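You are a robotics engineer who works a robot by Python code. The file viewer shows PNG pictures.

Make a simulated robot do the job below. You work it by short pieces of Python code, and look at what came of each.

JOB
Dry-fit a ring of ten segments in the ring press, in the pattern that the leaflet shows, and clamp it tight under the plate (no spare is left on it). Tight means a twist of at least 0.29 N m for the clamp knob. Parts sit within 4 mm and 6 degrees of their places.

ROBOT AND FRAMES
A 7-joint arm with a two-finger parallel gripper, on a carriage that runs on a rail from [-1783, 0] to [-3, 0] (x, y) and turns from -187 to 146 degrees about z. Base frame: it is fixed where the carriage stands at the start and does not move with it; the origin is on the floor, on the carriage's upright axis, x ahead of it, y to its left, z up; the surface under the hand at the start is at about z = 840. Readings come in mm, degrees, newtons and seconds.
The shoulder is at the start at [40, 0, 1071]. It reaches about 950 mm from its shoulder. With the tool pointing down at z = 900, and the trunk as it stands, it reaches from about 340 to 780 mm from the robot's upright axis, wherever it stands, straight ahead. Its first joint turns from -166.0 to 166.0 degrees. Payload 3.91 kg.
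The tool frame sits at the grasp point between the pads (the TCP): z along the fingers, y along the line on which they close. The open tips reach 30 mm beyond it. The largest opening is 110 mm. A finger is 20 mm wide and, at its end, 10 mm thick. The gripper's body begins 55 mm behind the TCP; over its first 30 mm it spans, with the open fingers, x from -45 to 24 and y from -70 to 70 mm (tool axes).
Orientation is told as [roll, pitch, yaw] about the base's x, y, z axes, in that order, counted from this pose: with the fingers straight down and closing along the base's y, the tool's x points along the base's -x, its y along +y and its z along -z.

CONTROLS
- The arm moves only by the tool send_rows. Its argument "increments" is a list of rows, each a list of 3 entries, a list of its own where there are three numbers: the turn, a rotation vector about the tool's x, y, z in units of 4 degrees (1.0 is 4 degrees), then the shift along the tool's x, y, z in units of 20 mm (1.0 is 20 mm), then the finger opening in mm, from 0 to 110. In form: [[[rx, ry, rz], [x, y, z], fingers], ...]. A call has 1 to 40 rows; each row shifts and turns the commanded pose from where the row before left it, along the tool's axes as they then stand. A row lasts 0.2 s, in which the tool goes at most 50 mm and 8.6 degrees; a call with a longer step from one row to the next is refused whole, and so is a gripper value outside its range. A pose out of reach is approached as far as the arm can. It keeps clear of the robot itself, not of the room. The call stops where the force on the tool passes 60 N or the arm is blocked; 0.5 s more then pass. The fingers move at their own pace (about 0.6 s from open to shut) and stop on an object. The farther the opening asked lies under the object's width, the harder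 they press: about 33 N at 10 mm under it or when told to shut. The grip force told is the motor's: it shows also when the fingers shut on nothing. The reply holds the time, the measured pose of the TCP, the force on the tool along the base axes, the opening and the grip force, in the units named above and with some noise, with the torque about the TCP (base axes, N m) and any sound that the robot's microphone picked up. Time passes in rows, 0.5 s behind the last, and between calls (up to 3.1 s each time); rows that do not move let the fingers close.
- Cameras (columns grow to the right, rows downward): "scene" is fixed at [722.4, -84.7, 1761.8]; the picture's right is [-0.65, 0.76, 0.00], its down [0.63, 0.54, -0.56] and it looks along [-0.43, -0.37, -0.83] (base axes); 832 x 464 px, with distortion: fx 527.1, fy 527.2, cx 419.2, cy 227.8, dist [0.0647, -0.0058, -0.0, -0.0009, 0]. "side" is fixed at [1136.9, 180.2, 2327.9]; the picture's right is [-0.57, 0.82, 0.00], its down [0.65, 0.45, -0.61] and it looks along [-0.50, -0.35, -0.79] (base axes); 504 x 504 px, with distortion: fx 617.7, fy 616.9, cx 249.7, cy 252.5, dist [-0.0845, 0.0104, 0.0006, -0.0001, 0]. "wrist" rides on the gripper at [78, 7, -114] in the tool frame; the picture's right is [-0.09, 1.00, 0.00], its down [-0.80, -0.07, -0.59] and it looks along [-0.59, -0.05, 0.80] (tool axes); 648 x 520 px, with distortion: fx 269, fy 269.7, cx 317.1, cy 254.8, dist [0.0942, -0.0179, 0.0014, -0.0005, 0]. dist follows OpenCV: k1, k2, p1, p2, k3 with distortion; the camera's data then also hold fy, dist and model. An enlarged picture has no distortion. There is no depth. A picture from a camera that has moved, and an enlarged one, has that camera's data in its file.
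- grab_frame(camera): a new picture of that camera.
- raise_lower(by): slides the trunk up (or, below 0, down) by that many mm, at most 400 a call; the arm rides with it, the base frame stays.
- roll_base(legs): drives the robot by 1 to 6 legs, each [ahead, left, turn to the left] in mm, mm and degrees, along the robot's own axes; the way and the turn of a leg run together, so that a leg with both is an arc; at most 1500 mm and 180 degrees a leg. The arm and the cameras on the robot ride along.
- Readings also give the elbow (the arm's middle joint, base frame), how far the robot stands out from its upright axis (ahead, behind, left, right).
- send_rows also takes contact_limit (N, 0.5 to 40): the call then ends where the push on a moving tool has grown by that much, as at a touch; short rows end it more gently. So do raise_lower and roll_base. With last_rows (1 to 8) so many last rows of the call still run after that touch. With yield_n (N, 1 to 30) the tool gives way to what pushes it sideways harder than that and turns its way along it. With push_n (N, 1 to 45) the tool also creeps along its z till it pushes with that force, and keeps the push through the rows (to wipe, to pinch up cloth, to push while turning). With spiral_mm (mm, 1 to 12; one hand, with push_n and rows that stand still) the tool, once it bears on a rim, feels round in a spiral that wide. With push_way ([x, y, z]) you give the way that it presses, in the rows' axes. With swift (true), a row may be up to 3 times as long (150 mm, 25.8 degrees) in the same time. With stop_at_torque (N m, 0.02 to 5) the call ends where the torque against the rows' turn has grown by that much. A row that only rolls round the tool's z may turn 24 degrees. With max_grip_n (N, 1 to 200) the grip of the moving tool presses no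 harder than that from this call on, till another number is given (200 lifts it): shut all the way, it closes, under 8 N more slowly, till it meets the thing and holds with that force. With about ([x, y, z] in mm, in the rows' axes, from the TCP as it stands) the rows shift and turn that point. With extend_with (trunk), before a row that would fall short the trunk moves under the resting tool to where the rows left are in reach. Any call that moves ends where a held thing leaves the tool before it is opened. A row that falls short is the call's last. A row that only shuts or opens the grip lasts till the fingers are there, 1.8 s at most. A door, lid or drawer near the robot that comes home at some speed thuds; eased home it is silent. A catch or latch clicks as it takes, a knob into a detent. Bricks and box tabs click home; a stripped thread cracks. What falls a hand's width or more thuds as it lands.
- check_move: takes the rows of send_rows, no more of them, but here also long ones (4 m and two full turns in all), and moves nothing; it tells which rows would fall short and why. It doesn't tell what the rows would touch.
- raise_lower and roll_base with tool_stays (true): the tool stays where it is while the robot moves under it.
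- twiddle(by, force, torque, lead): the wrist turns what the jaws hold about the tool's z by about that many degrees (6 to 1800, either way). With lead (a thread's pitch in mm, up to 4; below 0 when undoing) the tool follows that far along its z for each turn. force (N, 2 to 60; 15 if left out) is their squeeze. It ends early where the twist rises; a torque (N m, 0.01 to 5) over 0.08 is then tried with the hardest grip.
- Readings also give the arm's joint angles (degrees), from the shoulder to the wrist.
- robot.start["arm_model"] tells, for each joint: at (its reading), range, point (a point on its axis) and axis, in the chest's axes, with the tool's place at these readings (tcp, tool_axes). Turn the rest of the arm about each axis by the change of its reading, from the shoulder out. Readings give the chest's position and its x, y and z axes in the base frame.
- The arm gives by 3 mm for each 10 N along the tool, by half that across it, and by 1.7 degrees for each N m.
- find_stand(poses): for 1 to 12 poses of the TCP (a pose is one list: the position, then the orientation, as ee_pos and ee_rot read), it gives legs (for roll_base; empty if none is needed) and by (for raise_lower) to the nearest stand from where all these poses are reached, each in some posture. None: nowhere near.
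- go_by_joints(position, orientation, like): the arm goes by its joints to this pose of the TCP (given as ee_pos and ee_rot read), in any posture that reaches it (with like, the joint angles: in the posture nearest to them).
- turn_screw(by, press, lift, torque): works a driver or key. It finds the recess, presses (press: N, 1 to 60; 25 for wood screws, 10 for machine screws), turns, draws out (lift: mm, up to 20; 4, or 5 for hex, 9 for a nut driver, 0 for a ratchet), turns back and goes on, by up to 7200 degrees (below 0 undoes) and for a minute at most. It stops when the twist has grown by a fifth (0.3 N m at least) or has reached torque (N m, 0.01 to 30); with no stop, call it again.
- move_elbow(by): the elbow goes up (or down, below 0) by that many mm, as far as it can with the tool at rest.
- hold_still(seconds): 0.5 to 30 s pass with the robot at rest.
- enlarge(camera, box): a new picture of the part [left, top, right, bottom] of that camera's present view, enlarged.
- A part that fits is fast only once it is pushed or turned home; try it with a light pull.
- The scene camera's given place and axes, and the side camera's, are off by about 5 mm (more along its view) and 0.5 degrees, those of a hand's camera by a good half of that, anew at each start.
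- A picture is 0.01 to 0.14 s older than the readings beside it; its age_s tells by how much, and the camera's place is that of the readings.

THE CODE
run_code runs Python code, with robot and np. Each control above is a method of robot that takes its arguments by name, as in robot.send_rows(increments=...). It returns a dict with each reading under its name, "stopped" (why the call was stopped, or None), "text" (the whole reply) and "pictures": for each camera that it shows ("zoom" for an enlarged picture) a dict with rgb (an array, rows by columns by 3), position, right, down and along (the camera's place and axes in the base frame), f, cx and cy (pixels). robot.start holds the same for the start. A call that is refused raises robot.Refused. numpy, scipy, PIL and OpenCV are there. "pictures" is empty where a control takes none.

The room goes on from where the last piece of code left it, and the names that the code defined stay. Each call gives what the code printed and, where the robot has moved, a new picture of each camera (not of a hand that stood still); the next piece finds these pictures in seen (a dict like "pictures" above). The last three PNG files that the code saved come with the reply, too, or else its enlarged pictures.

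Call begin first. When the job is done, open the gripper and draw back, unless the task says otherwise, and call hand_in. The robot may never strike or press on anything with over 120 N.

Request:
begin()

```text
The code runs in /workdir/runs/start0.
t: 0.0
ee_pos: [-1.5, -423.0, 1187.2]
ee_rot: [-0.1, -0.1, -0.1]
force: [-0.2, 0.3, -0.5]
torque: [0.0, -0.01, 0.03]
opening: 109.8
grasp_force: 0.0
joint angles: [49.2, 6.9, -50.7, 100.2, 5.5, 75.5, -101.1]
elbow: [65.1, -70.8, 1443.7]
trunk travel left (down, up): [-516.0, 74.0]
robot x, y, heading: [2.3, 3.1, -0.1]
stands out: [209.0, 1993.0, 220.0, 493.0]
chest position: [0.2, -0.1, 1071.6]
chest axes: [[1.0, 0.0, 0.0], [0.0, 1.0, 0.0], [0.0, 0.0, 1.0]]
at 0 s; pictures: scene, wrist, side
```

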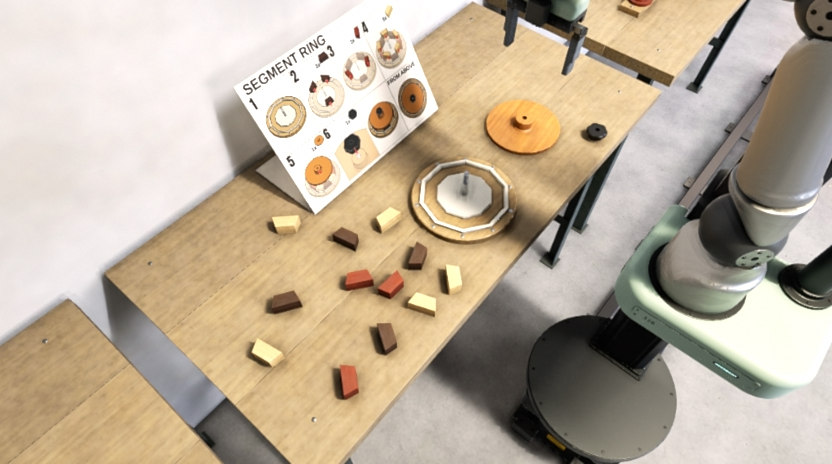

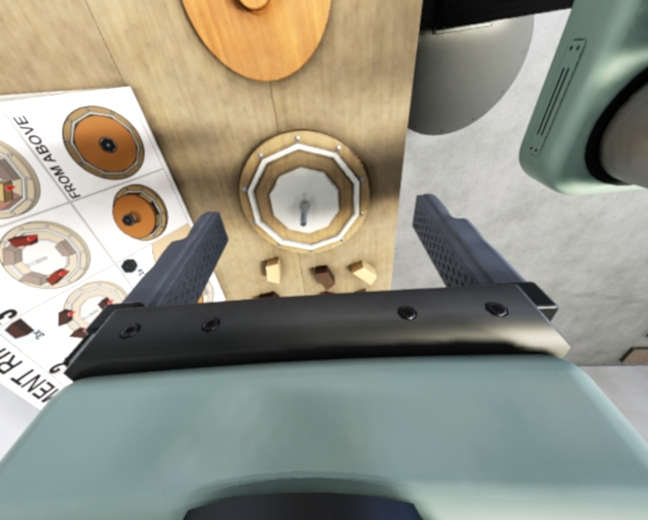

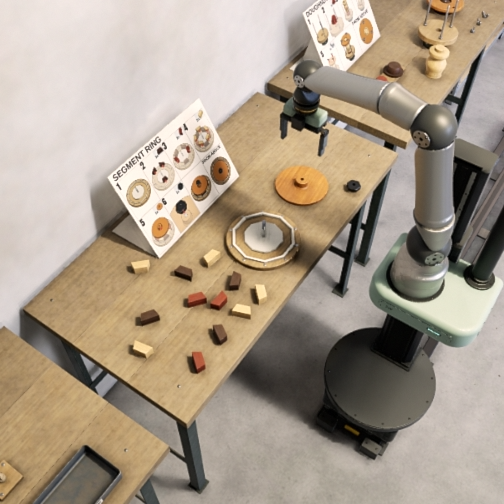

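```python
import numpy as np, cv2
from PIL import Image
print(robot.start.keys())
print(robot.start['arm_model'])
for k,v in robot.start['pictures'].items():
    print(k,{a:b for a,b in v.items() if a!='rgb'})
r=robot.enlarge(camera='scene',box=[230,0,450,215]); Image.fromarray(r['pictures']['zoom']['rgb']).save('a.png')
print({a:b for a,b in r['pictures']['zoom'].items() if a!='rgb'}, r['pictures']['zoom']['rgb'].shape)
r=robot.enlarge(camera='scene',box=[400,85,620,250]); Image.fromarray(r['pictures']['zoom']['rgb']).save('b.png')
r=robot.enlarge(camera='scene',box=[240,195,480,410]); Image.fromarray(r['pictures']['zoom']['rgb']).save('c.png')
```

```text
dict_keys(['stopped', 'text', 't', 'ee_pos', 'ee_rot', 'force', 'torque', 'opening', 'grasp_force', 'joint angles', 'elbow', 'trunk travel left (down, up)', 'robot x, y, heading', 'stands out', 'chest position', 'chest axes', 'pictures', 'arm_model'])
{'at': [49.25, 6.86, -50.66, 100.19, 5.47, 75.52, -101.08], 'range': [[-164.0, 164.0], [-84.0, 118.0], [-147.0, 147.0], [2.0, 147.0], [-164.0, 164.0], [-115.0, 115.0], [-172.0, 172.0]], 'point': [[40.0, 0.0, -160.0], [40.0, 0.0, 0.0], [48.9, -10.3, 113.2], [63.0, -71.5, 374.4], [43.3, -190.9, 382.0], [-2.2, -423.5, 320.8], [-2.2, -423.5, 250.8]], 'axis': [[0.0, 0.0, -1.0], [0.7575, 0.6528, 0.0], [0.0779, -0.0904, 0.9928], [0.9815, -0.1679, -0.0923], [-0.1861, -0.9502, -0.2502], [0.9814, -0.1921, -0.0001], [-0.0001, 0.0001, -1.0]], 'slides': [False, False, False, False, False, False, False], 'tcp': [-2.3, -423.5, 115.8], 'tool_axes': [[-1.0, 0.0, 0.0001], [0.0, 1.0, 0.0001], [-0.0001, 0.0001, -1.0]]}
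scene {'position': array([ 722.4,  -84.7, 1761.8]), 'right': array([-0.6486,  0.7611,  0.    ]), 'down': array([ 0.6289,  0.5359, -0.5633]), 'along': array([-0.4287, -0.3653, -0.8263]), 'f': 527.1, 'cx': 419.2, 'cy': 227.8, 'fy': 527.2, 'dist': array([ 0.0647, -0.0058, -0.    , -0.0009,  0.    ]), 'model': 'radial', 'age_s': 0.018}
wrist {'position': array([ -80.1, -416.1, 1299.9]), 'right': array([8.670e-02, 9.962e-01, 7.000e-04]), 'down': array([ 0.8015, -0.0702,  0.5939]), 'along': array([ 0.5917, -0.051 , -0.8045]), 'f': 269.0, 'cx': 317.1, 'cy': 254.8, 'fy': 269.7, 'dist': array([ 0.0942, -0.0179,  0.0014, -0.0005,  0.    ]), 'model': 'radial', 'age_s': 0.022}
side {'position': array([1136.9,  180.2, 2327.9]), 'right': array([-0.5694,  0.822 ,  0.    ]), 'down': array([ 0.6506,  0.4507, -0.6112]), 'along': array([-0.5024, -0.348 , -0.7915]), 'f': 617.7, 'cx': 249.7, 'cy': 252.5, 'fy': 616.9, 'dist': array([-0.0845,  0.0104,  0.0006, -0.0001,  0.    ]), 'model': 'radial', 'age_s': 0.044}
{'position': array([ 722.4,  -84.7, 1761.8]), 'right': array([-0.6486,  0.7611,  0.    ]), 'down': array([ 0.6289,  0.5359, -0.5633]), 'along': array([-0.4287, -0.3653, -0.8263]), 'f': 1143.4, 'cx': 585.8, 'cy': 488.2, 'age_s': 0.018} (461, 832, 3)
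at 0 s; pictures: a.png, b.png, c.png
```

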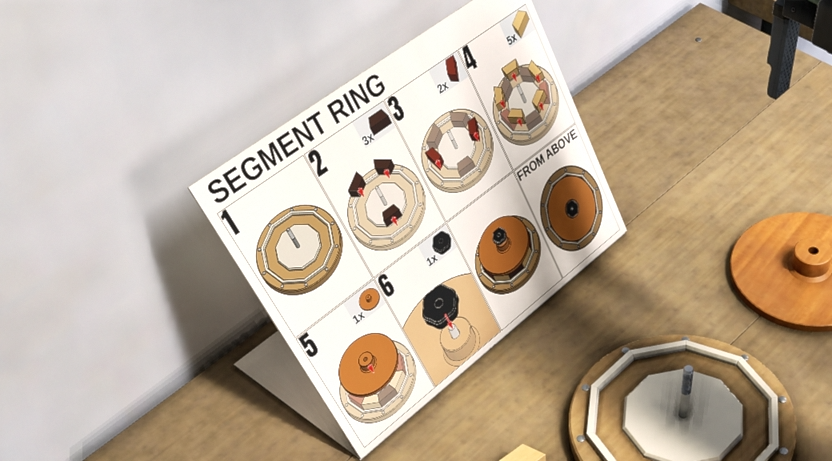

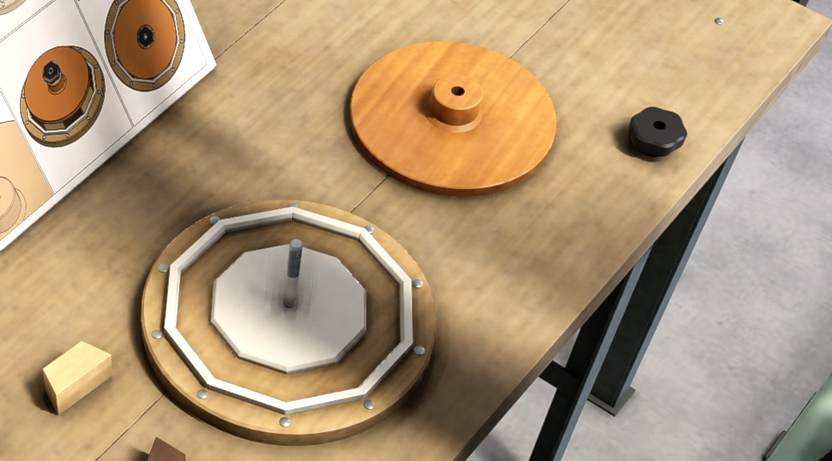

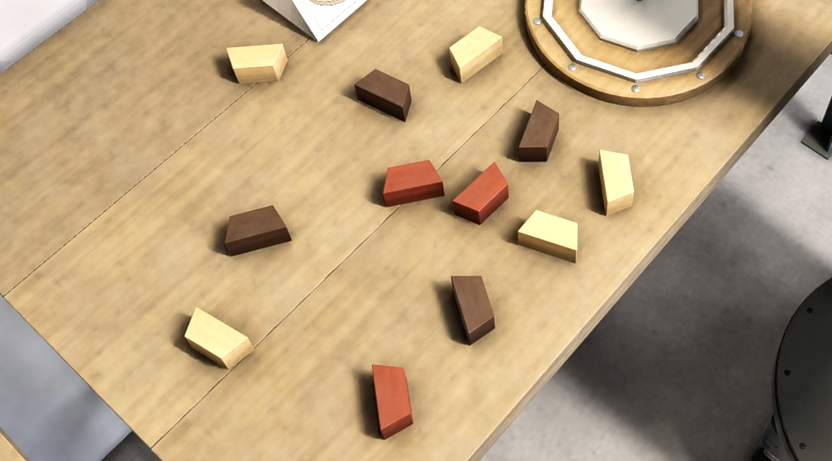

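```python
def zoom(cam,box,name=None):
    r=robot.enlarge(camera=cam,box=[int(b) for b in box]); p=r['pictures']['zoom']
    if name: Image.fromarray(p['rgb']).save(name)
    return p
zoom('scene',[300,45,390,125],'a.png')
zoom('scene',[340,0,430,95],'b.png')
zoom('wrist',[0,90,200,350],'c.png');
```

```text
at 0 s; pictures: a.png, b.png, c.png
```

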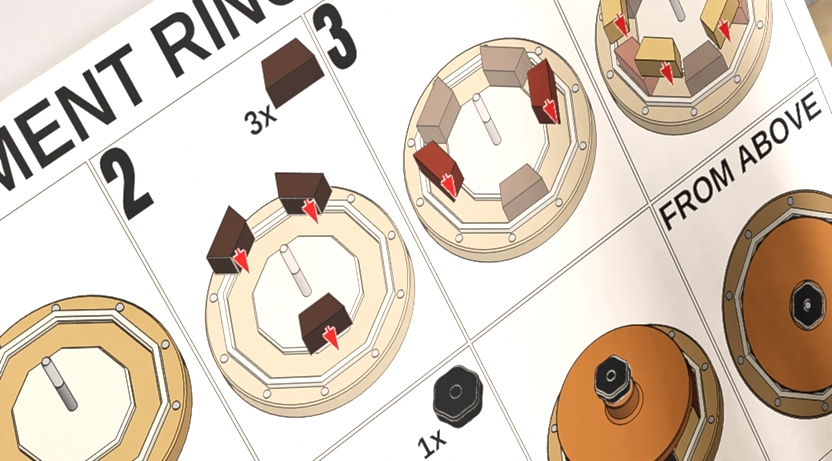

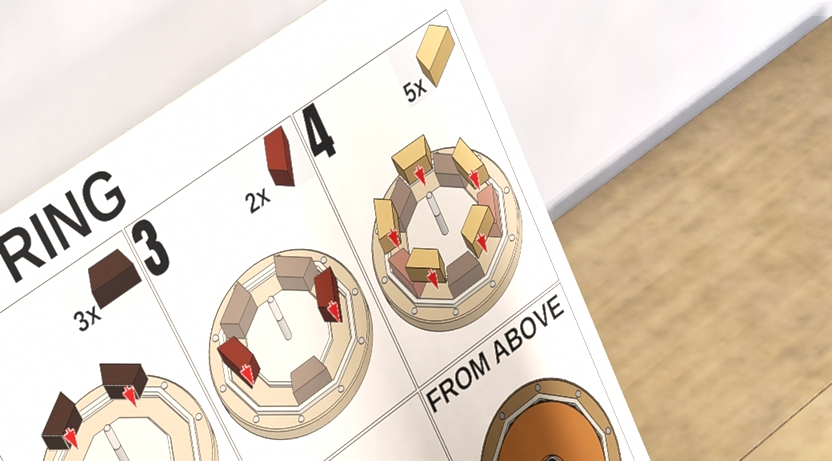

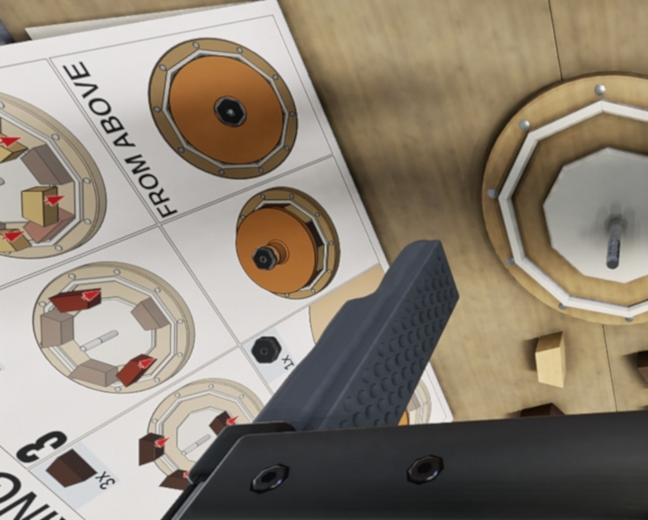

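```python
def ray(p,uv):
    u,v=uv
    if 'dist' in p and p['dist'] is not None:
        K=np.array([[p['f'],0,p['cx']],[0,p.get('fy',p['f']),p['cy']],[0,0,1]])
        x,y=cv2.undistortPoints(np.array([[[u,v]]],float),K,np.array(p['dist'],float))[0,0]
    else:
        x,y=(u-p['cx'])/p['f'],(v-p['cy'])/p.get('fy',p['f'])
    d=p['right']*x+p['down']*y+p['along']
    return d/np.linalg.norm(d)
def onz(p,uv,z):
    d=ray(p,uv); return p['position']+d*(z-p['position'][2])/d[2]
def proj(p,P):
    P=np.atleast_2d(P)-p['position']
    x=P@p['right'];y=P@p['down'];z=P@p['along']
    x=x/z;y=y/z
    if 'dist' in p and p['dist'] is not None:
        k1,k2,p1,p2,k3=p['dist']; r2=x*x+y*y; c=1+k1*r2+k2*r2*r2+k3*r2**3
        x,y=x*c+2*p1*x*y+p2*(r2+2*x*x), y*c+p1*(r2+2*y*y)+2*p2*x*y
    return np.c_[x*p['f']+p['cx'],y*p.get('fy',p['f'])+p['cy']]
def tri(obs):
    A=np.zeros((3,3));b=np.zeros(3)
    for p,uv in obs:
        d=ray(p,uv);M=np.eye(3)-np.outer(d,d);A+=M;b+=M@p['position']
    X=np.linalg.solve(A,b)
    return X,[np.round(proj(p,X)[0]-np.array(uv),1) for p,uv in obs]
def warp(p,O,ex,ey,w,h,s):
    # O: top-left point; s px/mm
    U,V=np.meshgrid(np.arange(int(w*s))/s,np.arange(int(h*s))/s)
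    P=O+U.reshape(-1,1)*ex+V.reshape(-1,1)*ey
    uv=proj(p,P).astype(np.float32)
    return cv2.remap(p['rgb'],uv[:,0].reshape(U.shape),uv[:,1].reshape(U.shape),cv2.INTER_CUBIC)
S0=robot.start['pictures']
sc,sd,wr=S0['scene'],S0['side'],S0['wrist']
TL,e=tri([(sc,(235,86)),(sd,(107,155))]);print(TL,e)
BL,e=tri([(sc,(316,213)),(sd,(159,256))]);print(BL,e)
BR,e=tri([(sc,(437,108)),(sd,(240,175)),(wr,(131,86))]);print(BR,e)
ex=(BR-BL);W=np.linalg.norm(ex);ex/=W;ey=BL-TL;H=np.linalg.norm(ey);ey/=H;print(W,H,ex@ey)
z=zoom('scene',[285,10,425,125])
z2=zoom('scene',[335,15,430,95])
Image.fromarray(warp(z,TL+ex*W*.24+ey*H*.1,ex,ey,W*.76,H*.5,4.5)).save('a.png')
Image.fromarray(warp(z2,TL+ex*W*.49+ey*H*.15,ex,ey,W*.5,H*.45,7)).save('b.png')
```

```text
[ 322.78078189 -884.08382831 1087.79893892] [array([  1.2, -15.3]), array([-0.7, 10. ])]
[ 345.0530287  -709.13495842  808.2325486 ] [array([-0.3, -0.8]), array([0.3, 0.6])]
[ -55.17934933 -683.83190535  844.8267672 ] [array([1.7, 1.3]), array([0.3, 0.7]), array([-5.9,  0.9])]
402.69757605066457 330.5458011473606 -0.11056906436810461
at 0 s; pictures: a.png, b.png
```

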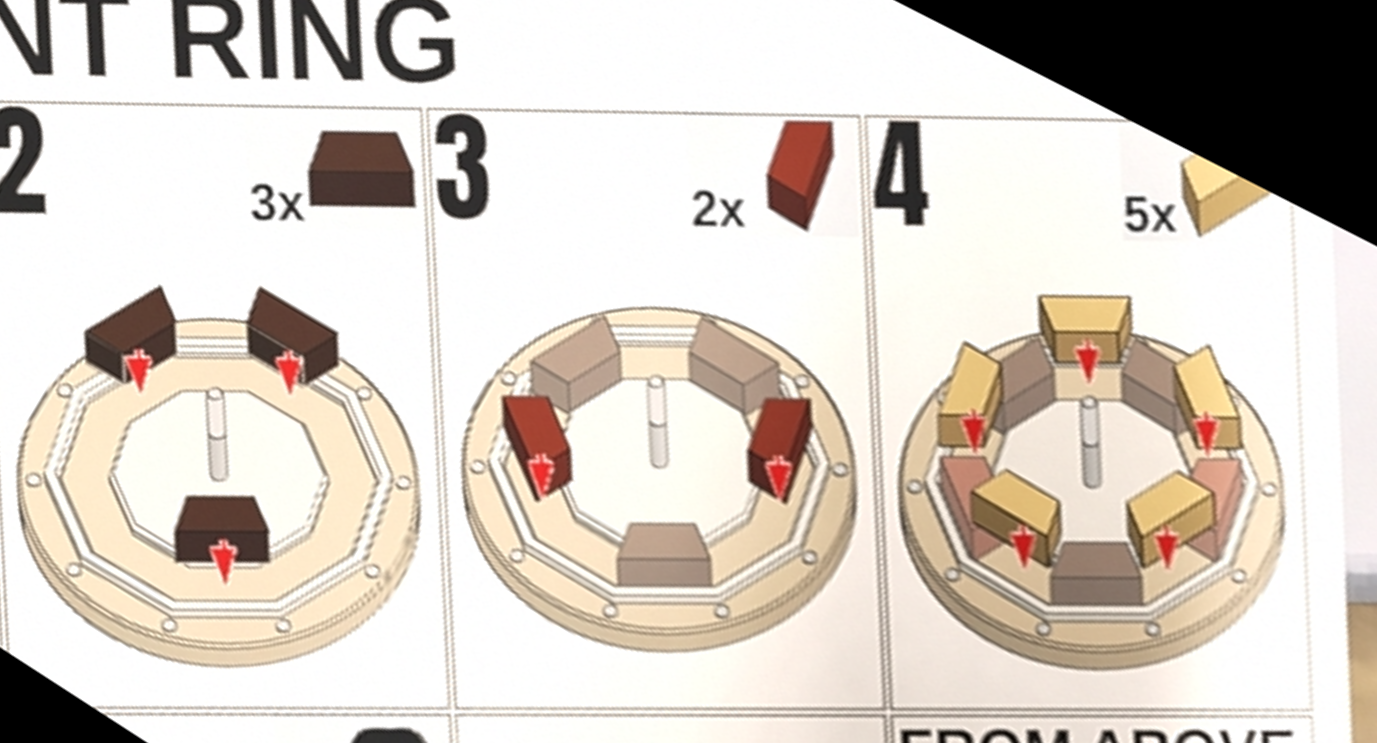

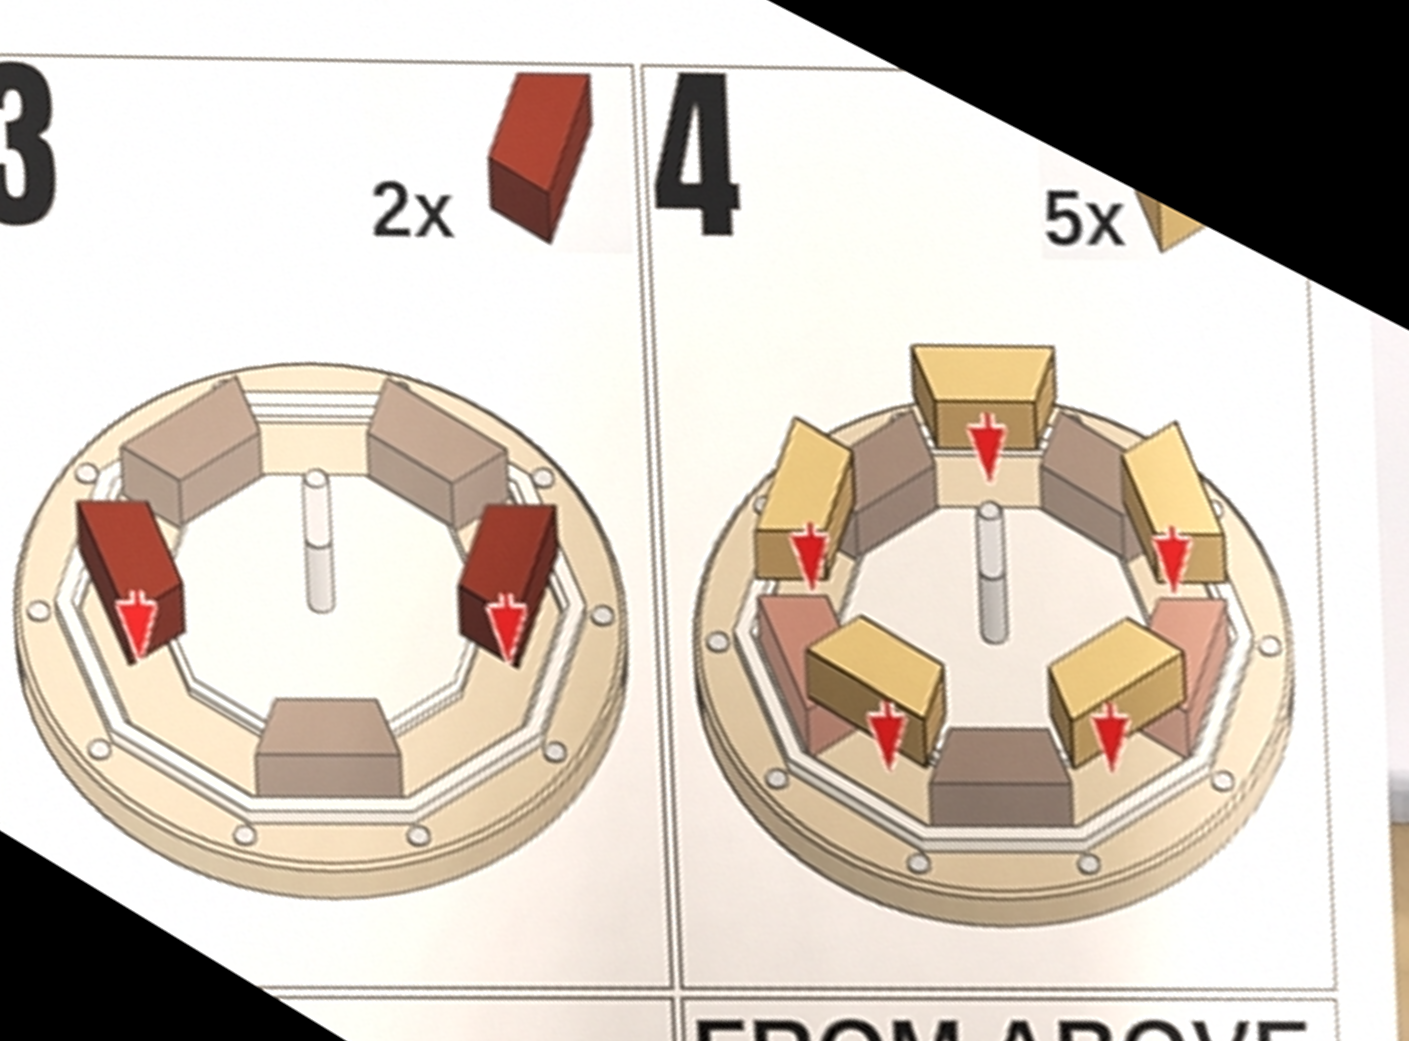

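```python
def topview(p,x0,x1,y0,y1,z,s,grid=50,name=None):
    # picture: right = +x, up = +y
    im=warp(p,np.array([x0,y1,z],float),np.array([1.,0,0]),np.array([0,-1.,0]),x1-x0,y1-y0,s).copy()
    if grid:
        for x in np.arange(np.ceil(x0/grid)*grid,x1,grid):
            u=int(round((x-x0)*s)); cv2.line(im,(u,0),(u,10),(0,0,255),1); cv2.putText(im,str(int(x)),(u+2,20),0,.4,(0,0,255),1)
            for y in np.arange(np.ceil(y0/grid)*grid,y1,grid):
                v=int(round((y1-y)*s)); cv2.drawMarker(im,(u,v),(0,0,255),cv2.MARKER_CROSS,5,1)
        for y in np.arange(np.ceil(y0/grid)*grid,y1,grid):
            v=int(round((y1-y)*s)); cv2.putText(im,str(int(y)),(2,v-2),0,.4,(0,0,255),1)
    if name: Image.fromarray(im).save(name)
    return im
topview(sc,-250,800,-900,-250,858,1.3,name='a.png')
topview(wr,-250,450,-800,-250,858,1.6,name='b.png')
print(tri([(sc,(466,174)),(sd,(264,222)),(wr,(303,222))]))
print(tri([(sc,(523,117)),(sd,(302,178))]))
```

```text
(array([ 128.91553889, -462.0116121 ,  930.19635106]), [array([1. , 1.5]), array([ 1.2, -0. ]), array([-3.6,  1.7])])
(array([-140.89456286, -496.13434965,  871.63358624]), [array([0.2, 0.3]), array([-0.2, -0.1])])
at 0 s; pictures: a.png, b.png
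```

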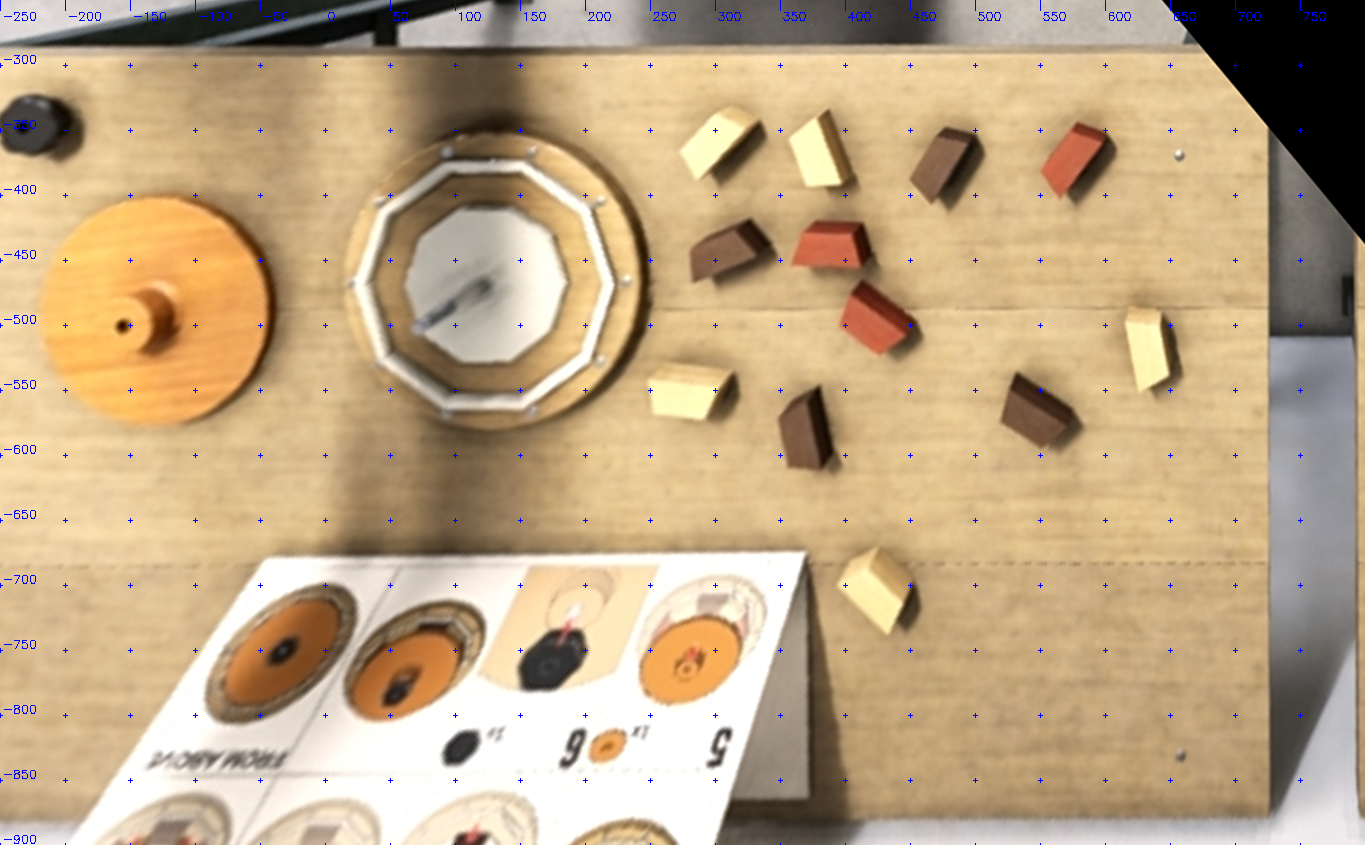

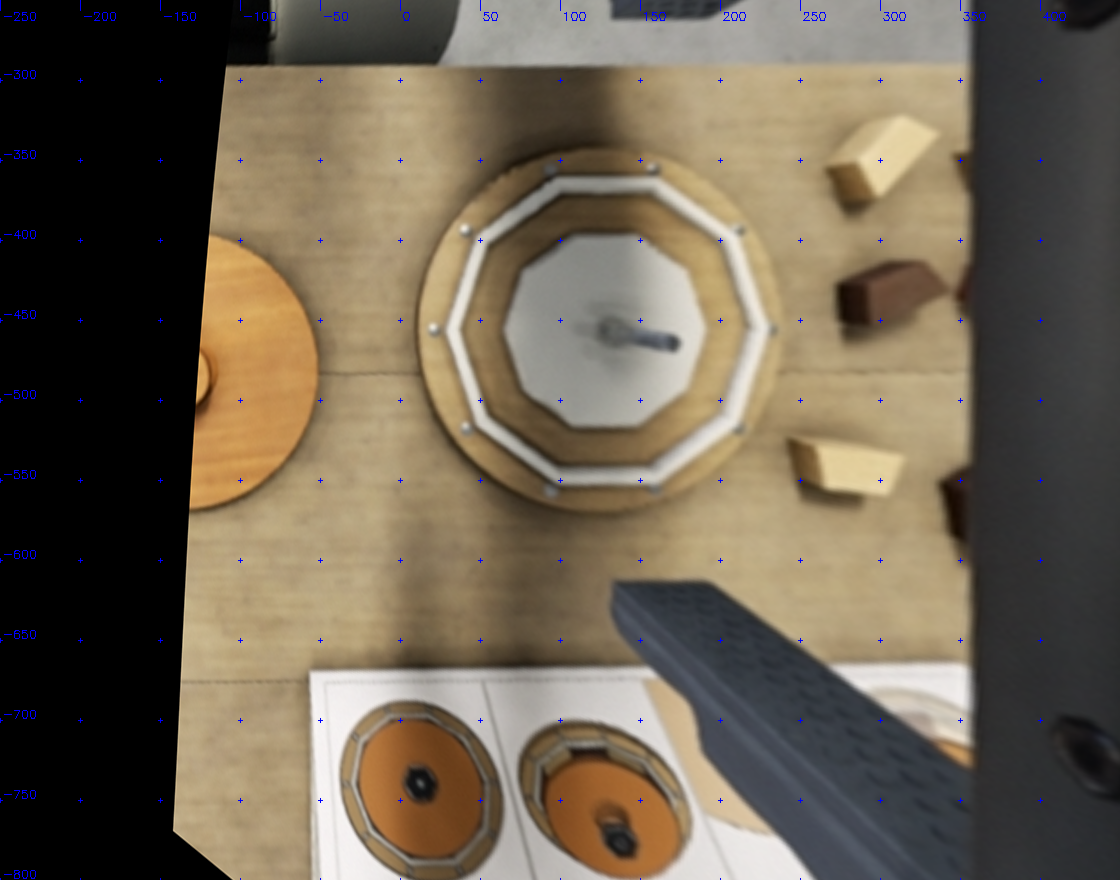

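```python
from scipy.spatial.transform import Rotation as Rot
R0=np.diag([-1.,1,-1])
def Rm(rpy): return Rot.from_euler('xyz',rpy,degrees=True).as_matrix()@R0
def rpy_of(R): return Rot.from_matrix(R@R0).as_euler('xyz',degrees=True)
class St: pass
st=St(); st.r=robot.start; st.grip=110
def upd(r): st.r=r; return r
def cur(): return np.array(st.r['ee_pos'],float),Rm(st.r['ee_rot'])
def show(r=None):
    r=r or st.r
    print('t',r['t'],'pos',r['ee_pos'],'rot',r['ee_rot'],'F',r['force'],'T',r['torque'],'open',r['opening'],'gf',r['grasp_force'],'J',r['joint angles'],'stop',r['stopped'])
def mkrows(p0,Ra,p1,Rb,grip,step=30,astep=7,ease=False,nmin=1):
    rv=Rot.from_matrix(Ra.T@Rb).as_rotvec(degrees=True)
    n=int(max(nmin,np.ceil(np.linalg.norm(p1-p0)/step),np.ceil(np.linalg.norm(rv)/astep)))
    w=np.ones(n)
    if ease and n>=2: w=np.r_[.4,np.ones(n-1),.45,.15]
    w=w/w.sum(); rows=[];R=Ra.copy()
    for a in w:
        d=R.T@((p1-p0)*a)
        rows.append([(rv*a/4).tolist(),(d/20).tolist(),float(grip)])
        R=R@Rot.from_rotvec(rv*a,degrees=True).as_matrix()
    return rows
for P in [[630,-520,880],[425,-705,880],[578,-375,880],[548,-568,880],[128,-385,890],[-222,-345,880],[-128,-490,890]]:
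    r=robot.find_stand(poses=[P+[0,0,0]]); print(P,r['text'])
r=robot.find_stand(poses=[[630,-520,880,0,0,-85],[425,-705,880,0,0,-55],[630,-520,980,0,0,-85],[425,-705,980,0,0,-55],[128,-385,890,0,0,0]]); print(r['text'])
```

```text
[630, -520, 880] legs: None
by: None
[425, -705, 880] legs: None
by: None
[578, -375, 880] legs: []
by: 0.0
[548, -568, 880] legs: None
by: None
[128, -385, 890] legs: []
by: 0.0
[-222, -345, 880] legs: []
by: 0.0
[-128, -490, 890] legs: []
by: 0.0
legs: None
by: None
at 0 s; pictures: scene, wrist, side
```

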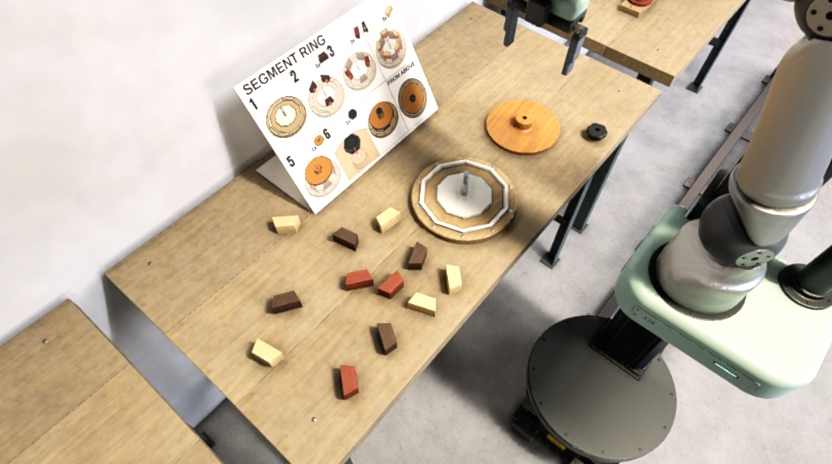

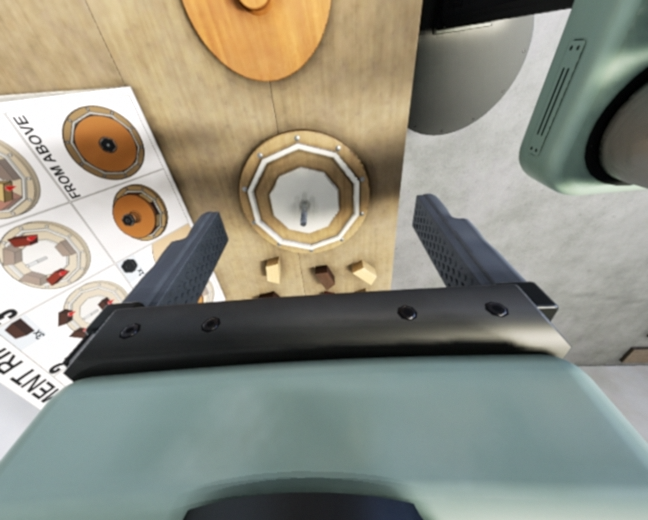

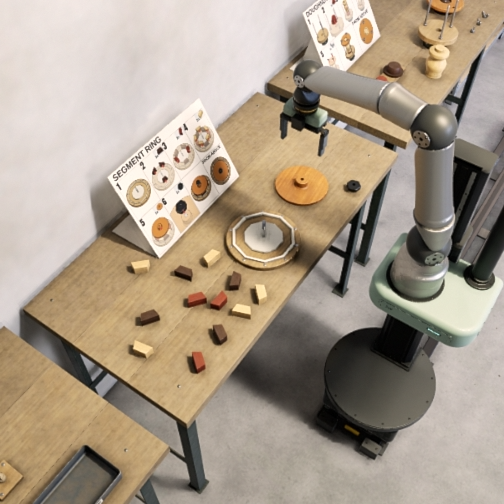

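```python
def goto(p=None,rpy=None,grip=None,step=30,astep=7,R=None,tail=1,ease=True,**kw):
    p0,Ra=cur()
    p1=p0 if p is None else np.array(p,float)
    Rb=R if R is not None else (Ra if rpy is None else Rm(rpy))
    if grip is not None: st.grip=grip
    rows=mkrows(p0,Ra,p1,Rb,st.grip,step,astep,ease)
    rows+= [[[0,0,0],[0,0,0],float(st.grip)]]*tail
    assert len(rows)<=40,len(rows)
    r=upd(robot.send_rows(increments=rows,**kw))
    if r['stopped']: print('STOPPED',r['stopped'])
    return r
r=goto([165,-462,1010],[0,0,0]);show()
print(r['text'])
r=upd(robot.hold_still(seconds=0.5));show()
for i in range(4):
    r=robot.grab_frame(camera='wrist'); print(r.keys() if i==0 else '', r['pictures']['wrist']['position'],r['pictures']['wrist']['along'],r.get('ee_pos'),r.get('ee_rot'))
z=zoom('wrist',[180,10,460,260],'a.png');print({a:b for a,b in z.items() if a!='rgb'})
```

```text
t 2.7 pos [164.6, -462.9, 1009.3] rot [-0.1, -0.1, -0.1] F [0.7, 0.2, -0.8] T [-0.05, 0.04, -0.01] open 109.8 gf 0.0 J [44.0, 26.0, -38.7, 107.4, 19.9, 53.5, -91.9] stop None
t: 2.7
ee_pos: [164.6, -462.9, 1009.3]
ee_rot: [-0.1, -0.1, -0.1]
force: [0.7, 0.2, -0.8]
torque: [-0.05, 0.04, -0.01]
opening: 109.8
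grasp_force: 0.0
joint angles: [44.0, 26.0, -38.7, 107.4, 19.9, 53.5, -91.9]
elbow: [160.0, -150.3, 1397.5]
joints allow a turn about the tool's z of: [300.0, -90.0]
trunk travel left (down, up): [-516.0, 74.0]
robot x, y, heading: [2.3, 3.1, -0.1]
stands out: [227.0, 1993.0, 220.0, 532.0]
chest position: [0.2, -0.2, 1071.6]
chest axes: [[1.0, 0.0, -0.0001], [0.0, 1.0, 0.0001], [0.0001, -0.0001, 1.0]]
t 3.2 pos [164.3, -462.8, 1009.4] rot [-0.1, -0.1, -0.1] F [-1.2, 0.8, 0.3] T [0.0, 0.01, 0.0] open 109.8 gf 0.1 J [44.1, 26.0, -38.7, 107.4, 19.9, 53.5, -92.0] stop None
dict_keys(['stopped', 'text', 'taken', 'pictures']) [  86.1 -454.5 1123.1] [ 0.5931 -0.0522 -0.8034] None None
 [  86.1 -454.5 1123.1] [ 0.5931 -0.0522 -0.8034] None None
 [  86.1 -454.5 1123.1] [ 0.5931 -0.0522 -0.8034] None None
 [  86.1 -454.5 1123.1] [ 0.5931 -0.0522 -0.8034] None None
{'position': array([  86.1, -454.5, 1123.1]), 'right': array([8.790e-02, 9.961e-01, 1.000e-04]), 'down': array([ 0.8003, -0.0706,  0.5954]), 'along': array([ 0.5931, -0.0522, -0.8034]), 'f': 591.5, 'cx': 317.8, 'cy': 508.2, 'age_s': 0.035}
at 3 s; pictures: scene, wrist, side, a.png
```

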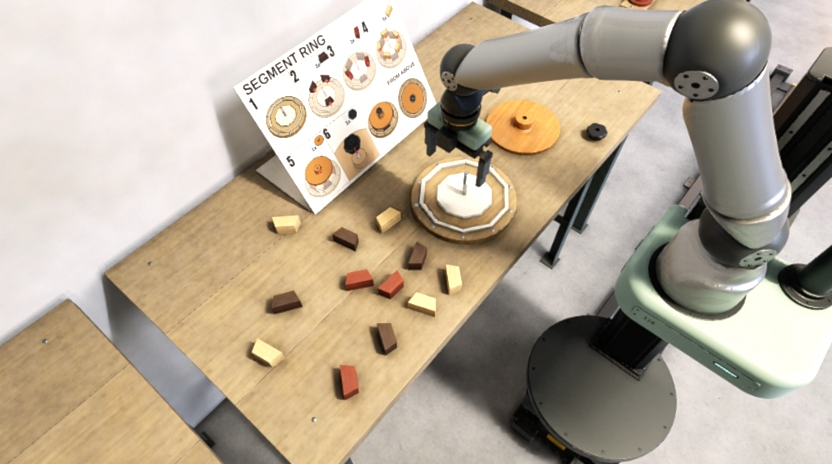

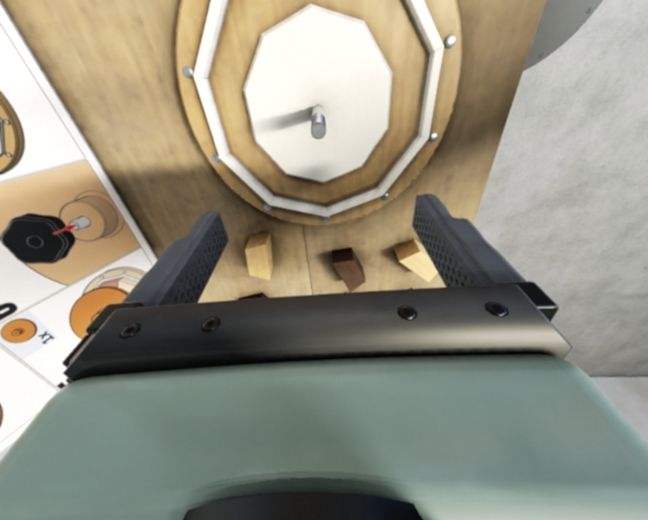

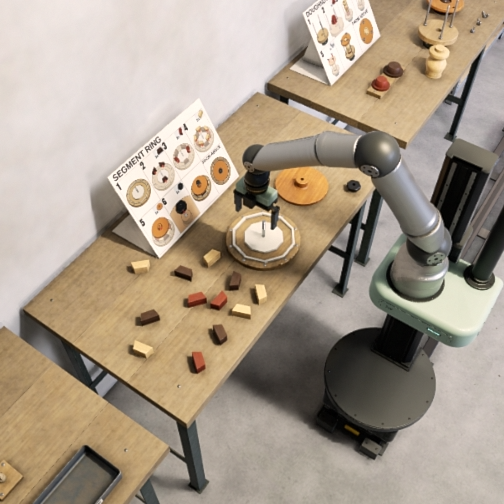

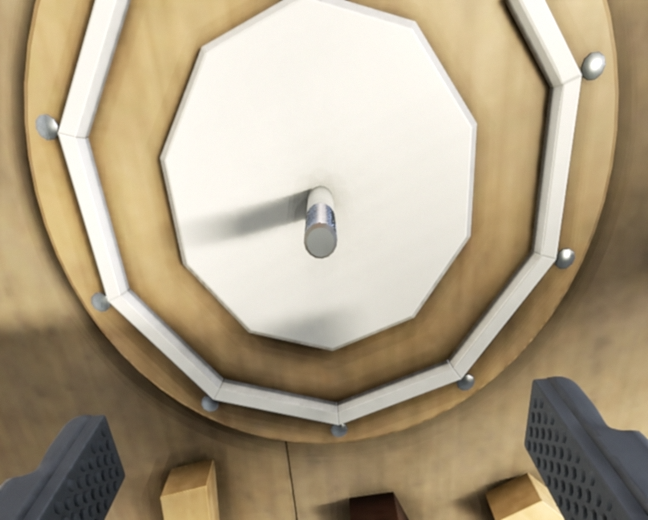

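```python
views=[]
def snap(boxes=(),hold=0.5):
    r=upd(robot.hold_still(seconds=hold))
    p=robot.grab_frame(camera='wrist')['pictures']['wrist']
    v=dict(r={k:r[k] for k in ['ee_pos','ee_rot','joint angles','opening','chest position','chest axes']},p=p,z=[zoom('wrist',b) for b in boxes])
    return v
C=np.array([128.,-462,858])
for yaw in [0,60,-60,-120,-180,-240]:
    d=np.array([np.cos(np.radians(yaw)),np.sin(np.radians(yaw)),0])
    goto(C-25*d+[0,0,135],[0,0,yaw],astep=8)
    v=snap([[160,30,480,300]]); views.append(v); show()
ims=[v['z'][0]['rgb'] for v in views]
Image.fromarray(np.vstack([np.hstack(ims[:3]),np.hstack(ims[3:])])).save('a.png')
```

```text
t 5.2 pos [102.5, -462.0, 993.3] rot [-0.1, -0.1, -0.1] F [-0.7, -0.4, -0.5] T [0.0, 0.03, -0.01] open 109.8 gf 0.1 J [51.0, 25.8, -38.5, 110.8, 20.6, 50.3, -100.2] stop None
t 8.1 pos [115.4, -482.6, 994.6] rot [0.4, -0.2, 60.6] F [0.3, -0.2, -0.5] T [0.0, 0.01, 0.0] open 109.8 gf 0.0 J [61.8, 26.0, -24.1, 106.0, 13.0, 51.1, -152.5] stop None
t 12.6 pos [114.6, -441.6, 990.7] rot [0.1, -0.2, -60.1] F [0.1, 0.2, -0.8] T [0.02, -0.01, 0.0] open 109.8 gf 0.0 J [36.6, 28.8, -54.3, 114.4, 30.1, 51.8, -46.9] stop None
t 15.3 pos [141.8, -440.3, 994.0] rot [-0.1, -0.1, -120.3] F [-1.0, 0.1, -0.6] T [-0.01, 0.0, 0.01] open 109.8 gf 0.1 J [25.0, 37.3, -67.8, 113.5, 41.3, 58.0, 7.5] stop None
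t 18.1 pos [154.2, -461.2, 993.5] rot [-0.1, -0.1, 179.9] F [0.6, 0.2, -0.7] T [0.0, 0.0, -0.01] open 109.8 gf 0.1 J [22.9, 49.9, -77.2, 108.9, 53.2, 68.4, 60.3] stop None
t 21.0 pos [139.4, -484.5, 992.1] rot [-0.3, 0.2, 120.1] F [0.0, -0.2, 0.6] T [-0.01, 0.01, 0.0] open 109.8 gf 0.1 J [25.8, 59.6, -83.8, 105.2, 61.8, 77.4, 113.8] stop None
at 21 s; pictures: scene, wrist, side, a.png
```

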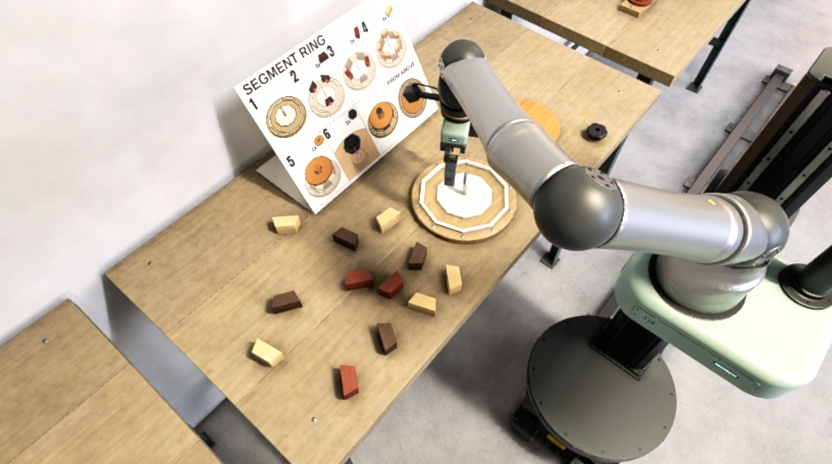

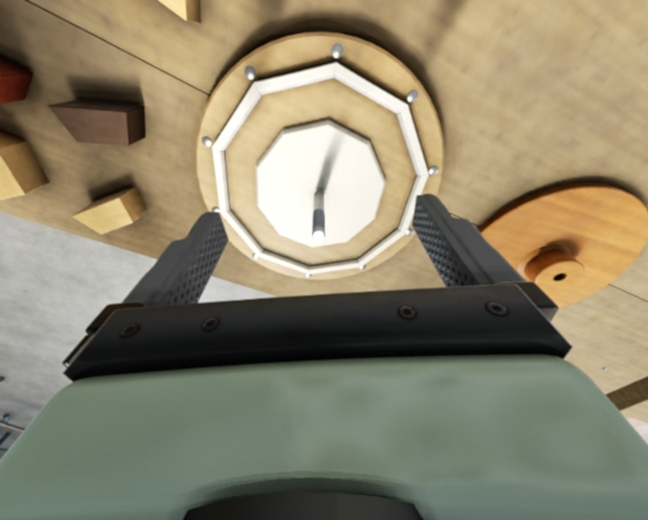

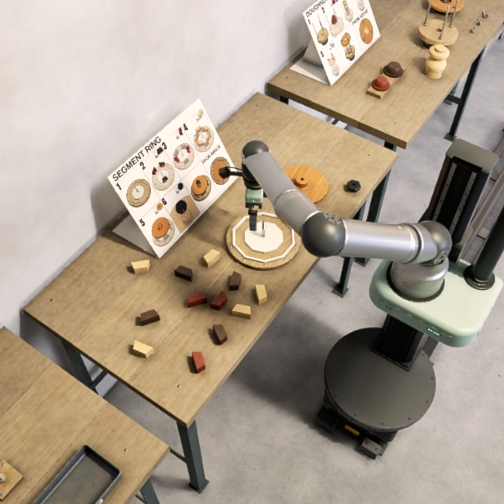

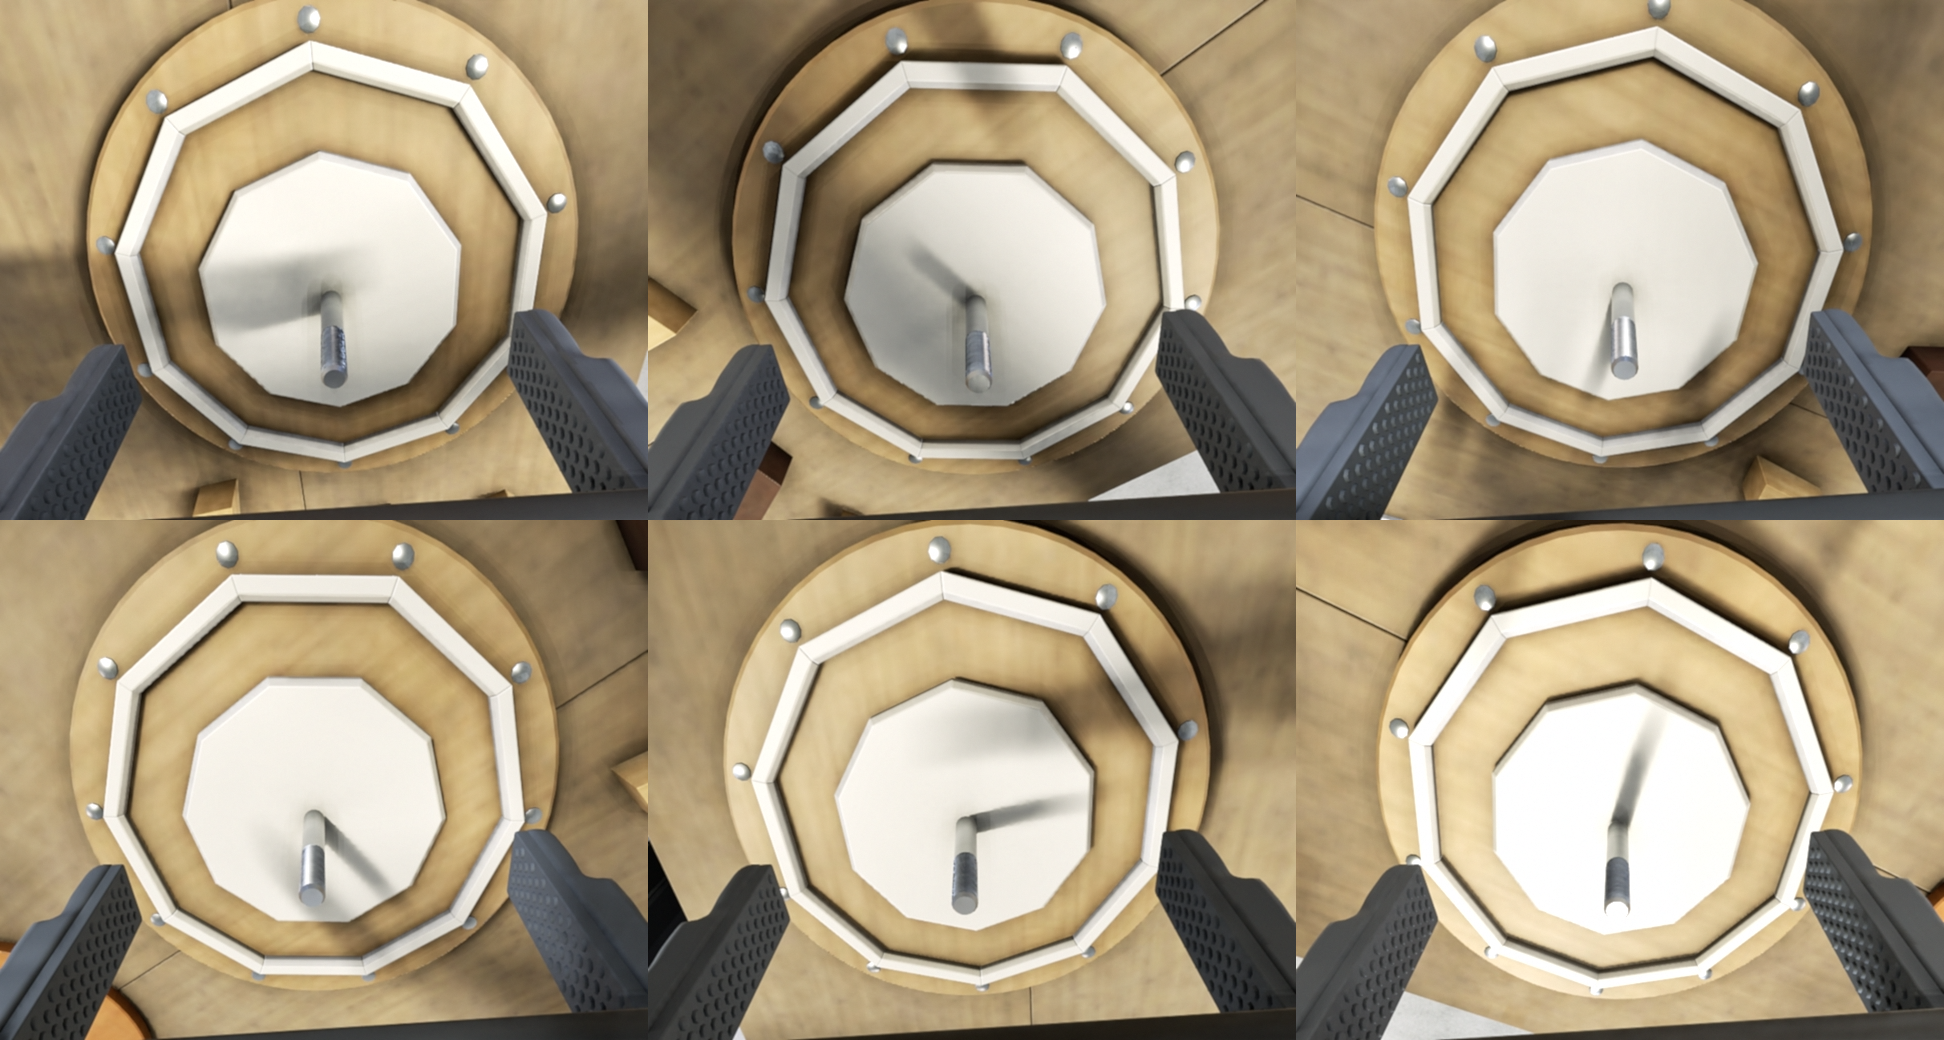

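```python
from scipy.optimize import least_squares
off=[(0,0),(648,0),(1296,0),(0,520),(648,520),(1296,520)]
riv=[[(309,18),(477,66),(557,202),(105,244),(156,101)],
[(897,41),(1071,45),(1185,161),(1193,302),(755,294),(773,152)],
[(1659,6),(1808,91),(1853,241),(1485,47),(1396,186),(1412,327)],
[(227,553),(403,555),(521,671),(107,667),(94,811),(533,815)],
[(939,549),(1106,595),(1188,730),(790,630),(741,771)],
[(1653,556),(1799,641),(1843,784),(1484,597),(1398,728)]]
cor=[[(311,41),(468,85),(547,212),(118,252),(165,117),(344,461)],
[(902,61),(1066,66),(1177,176),(765,299),(783,167),(919,458),(1025,459)],
[(1657,27),(1799,108),(1843,250),(1494,67),(1408,198),(1601,457)],
[(232,574),(399,576),(512,685),(117,681),(104,816),(262,974),(367,975)],
[(941,571),(1098,614),(1178,740),(799,646),(753,780),(981,985)],
[(1651,577),(1790,658),(1833,792),(1492,616),(1409,740),(1597,987)]]
top=[(334,378),(979,382),(1625,368),(312,896),(964,904),(1617,908)]
def corr(p,c):
    A=np.c_[p['right'],p['down'],p['along']]
    q=dict(p); q['position']=p['position']+A@c[:3]
    A2=A@Rot.from_rotvec(c[3:6],degrees=True).as_matrix()
    q['right'],q['down'],q['along']=A2.T
    return q
def ringpts(cx,cy,a0,r,z):
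    a=np.radians(a0+36*np.arange(10)); return np.c_[cx+r*np.cos(a),cy+r*np.sin(a),np.full(10,z)]
def res(x,detail=False):
    c=x[:6];cx,cy,a0,rr,zr,rf,zf,zt=x[6:14];out=[]
    for i,v in enumerate(views[:6]):
        p=corr(v['z'][0],c);o=[]
        for obs,P in [(riv[i],ringpts(cx,cy,a0,rr,zr)),(cor[i],ringpts(cx,cy,a0,rf,zf)),([top[i]],np.array([[cx,cy,zt]]))]:
            uv=proj(p,P)
            for q in obs:
                d=uv-(np.array(q)-off[i]); o+=list(d[np.argmin((d**2).sum(1))])
        if detail: print(i,np.round(np.array(o).reshape(-1,2).mean(0),2),np.round(np.std(o),2))
        out+=o
    return np.r_[out,c[:3]/3,c[3:]/0.3]
s=least_squares(res,np.r_[np.zeros(6),128,-462,0,105,858,100,866,930])
print(np.round(s.x,2),np.sqrt(np.mean(s.fun**2)));res(s.x,True)
print(np.round(np.sqrt(np.diag(np.linalg.inv(s.jac.T@s.jac))),2))
for v in views:
    p=v['p'];R=Rm(v['r']['ee_rot']);print(np.round(R.T@(p['position']-v['r']['ee_pos']),1),np.round(R.T@p['along'],4),np.round(R.T@p['right'],4))
```

```text
[ 4.3000e-01 -5.8000e+00 -8.0000e+00  3.4000e-01 -2.4000e-01 -3.0000e-02
  1.2613e+02 -4.5793e+02  1.2000e-01  1.1754e+02  8.3480e+02  1.1015e+02
  8.4213e+02  9.2107e+02] 1.408886177410796
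0 [-1.35  0.55] 1.25
1 [ 0.71 -0.88] 1.19
2 [0.85 0.58] 1.01
3 [-1.17  0.19] 0.9
4 [-0.23 -2.36] 1.27
5 [1.15 1.95] 0.86
[0.69 2.52 2.8  0.13 0.18 0.24 0.06 0.1  0.29 2.5  6.41 2.34 6.28 4.83]
[  78.6    7.  -113.4] [-0.5908 -0.0492  0.8053] [-0.0863  0.9962 -0.0026]
[  78.4    6.4 -113.7] [-0.5914 -0.0536  0.8046] [-9.010e-02  9.959e-01  1.000e-04]
[  78.5    6.6 -115.6] [-0.5926 -0.0529  0.8038] [-8.830e-02  9.962e-01  5.000e-04]
[  78.5    7.2 -113.5] [-0.592  -0.0498  0.8044] [-0.0878  0.9961 -0.003 ]
[  76.7    7.7 -113.8] [-0.5931 -0.053   0.8033] [-0.0873  0.9963  0.0013]
[  78.4    7.2 -113.8] [-0.5932 -0.0531  0.8033] [-8.800e-02  9.961e-01  9.000e-04]
at 21 s; pictures: none, as the robot has not moved
```

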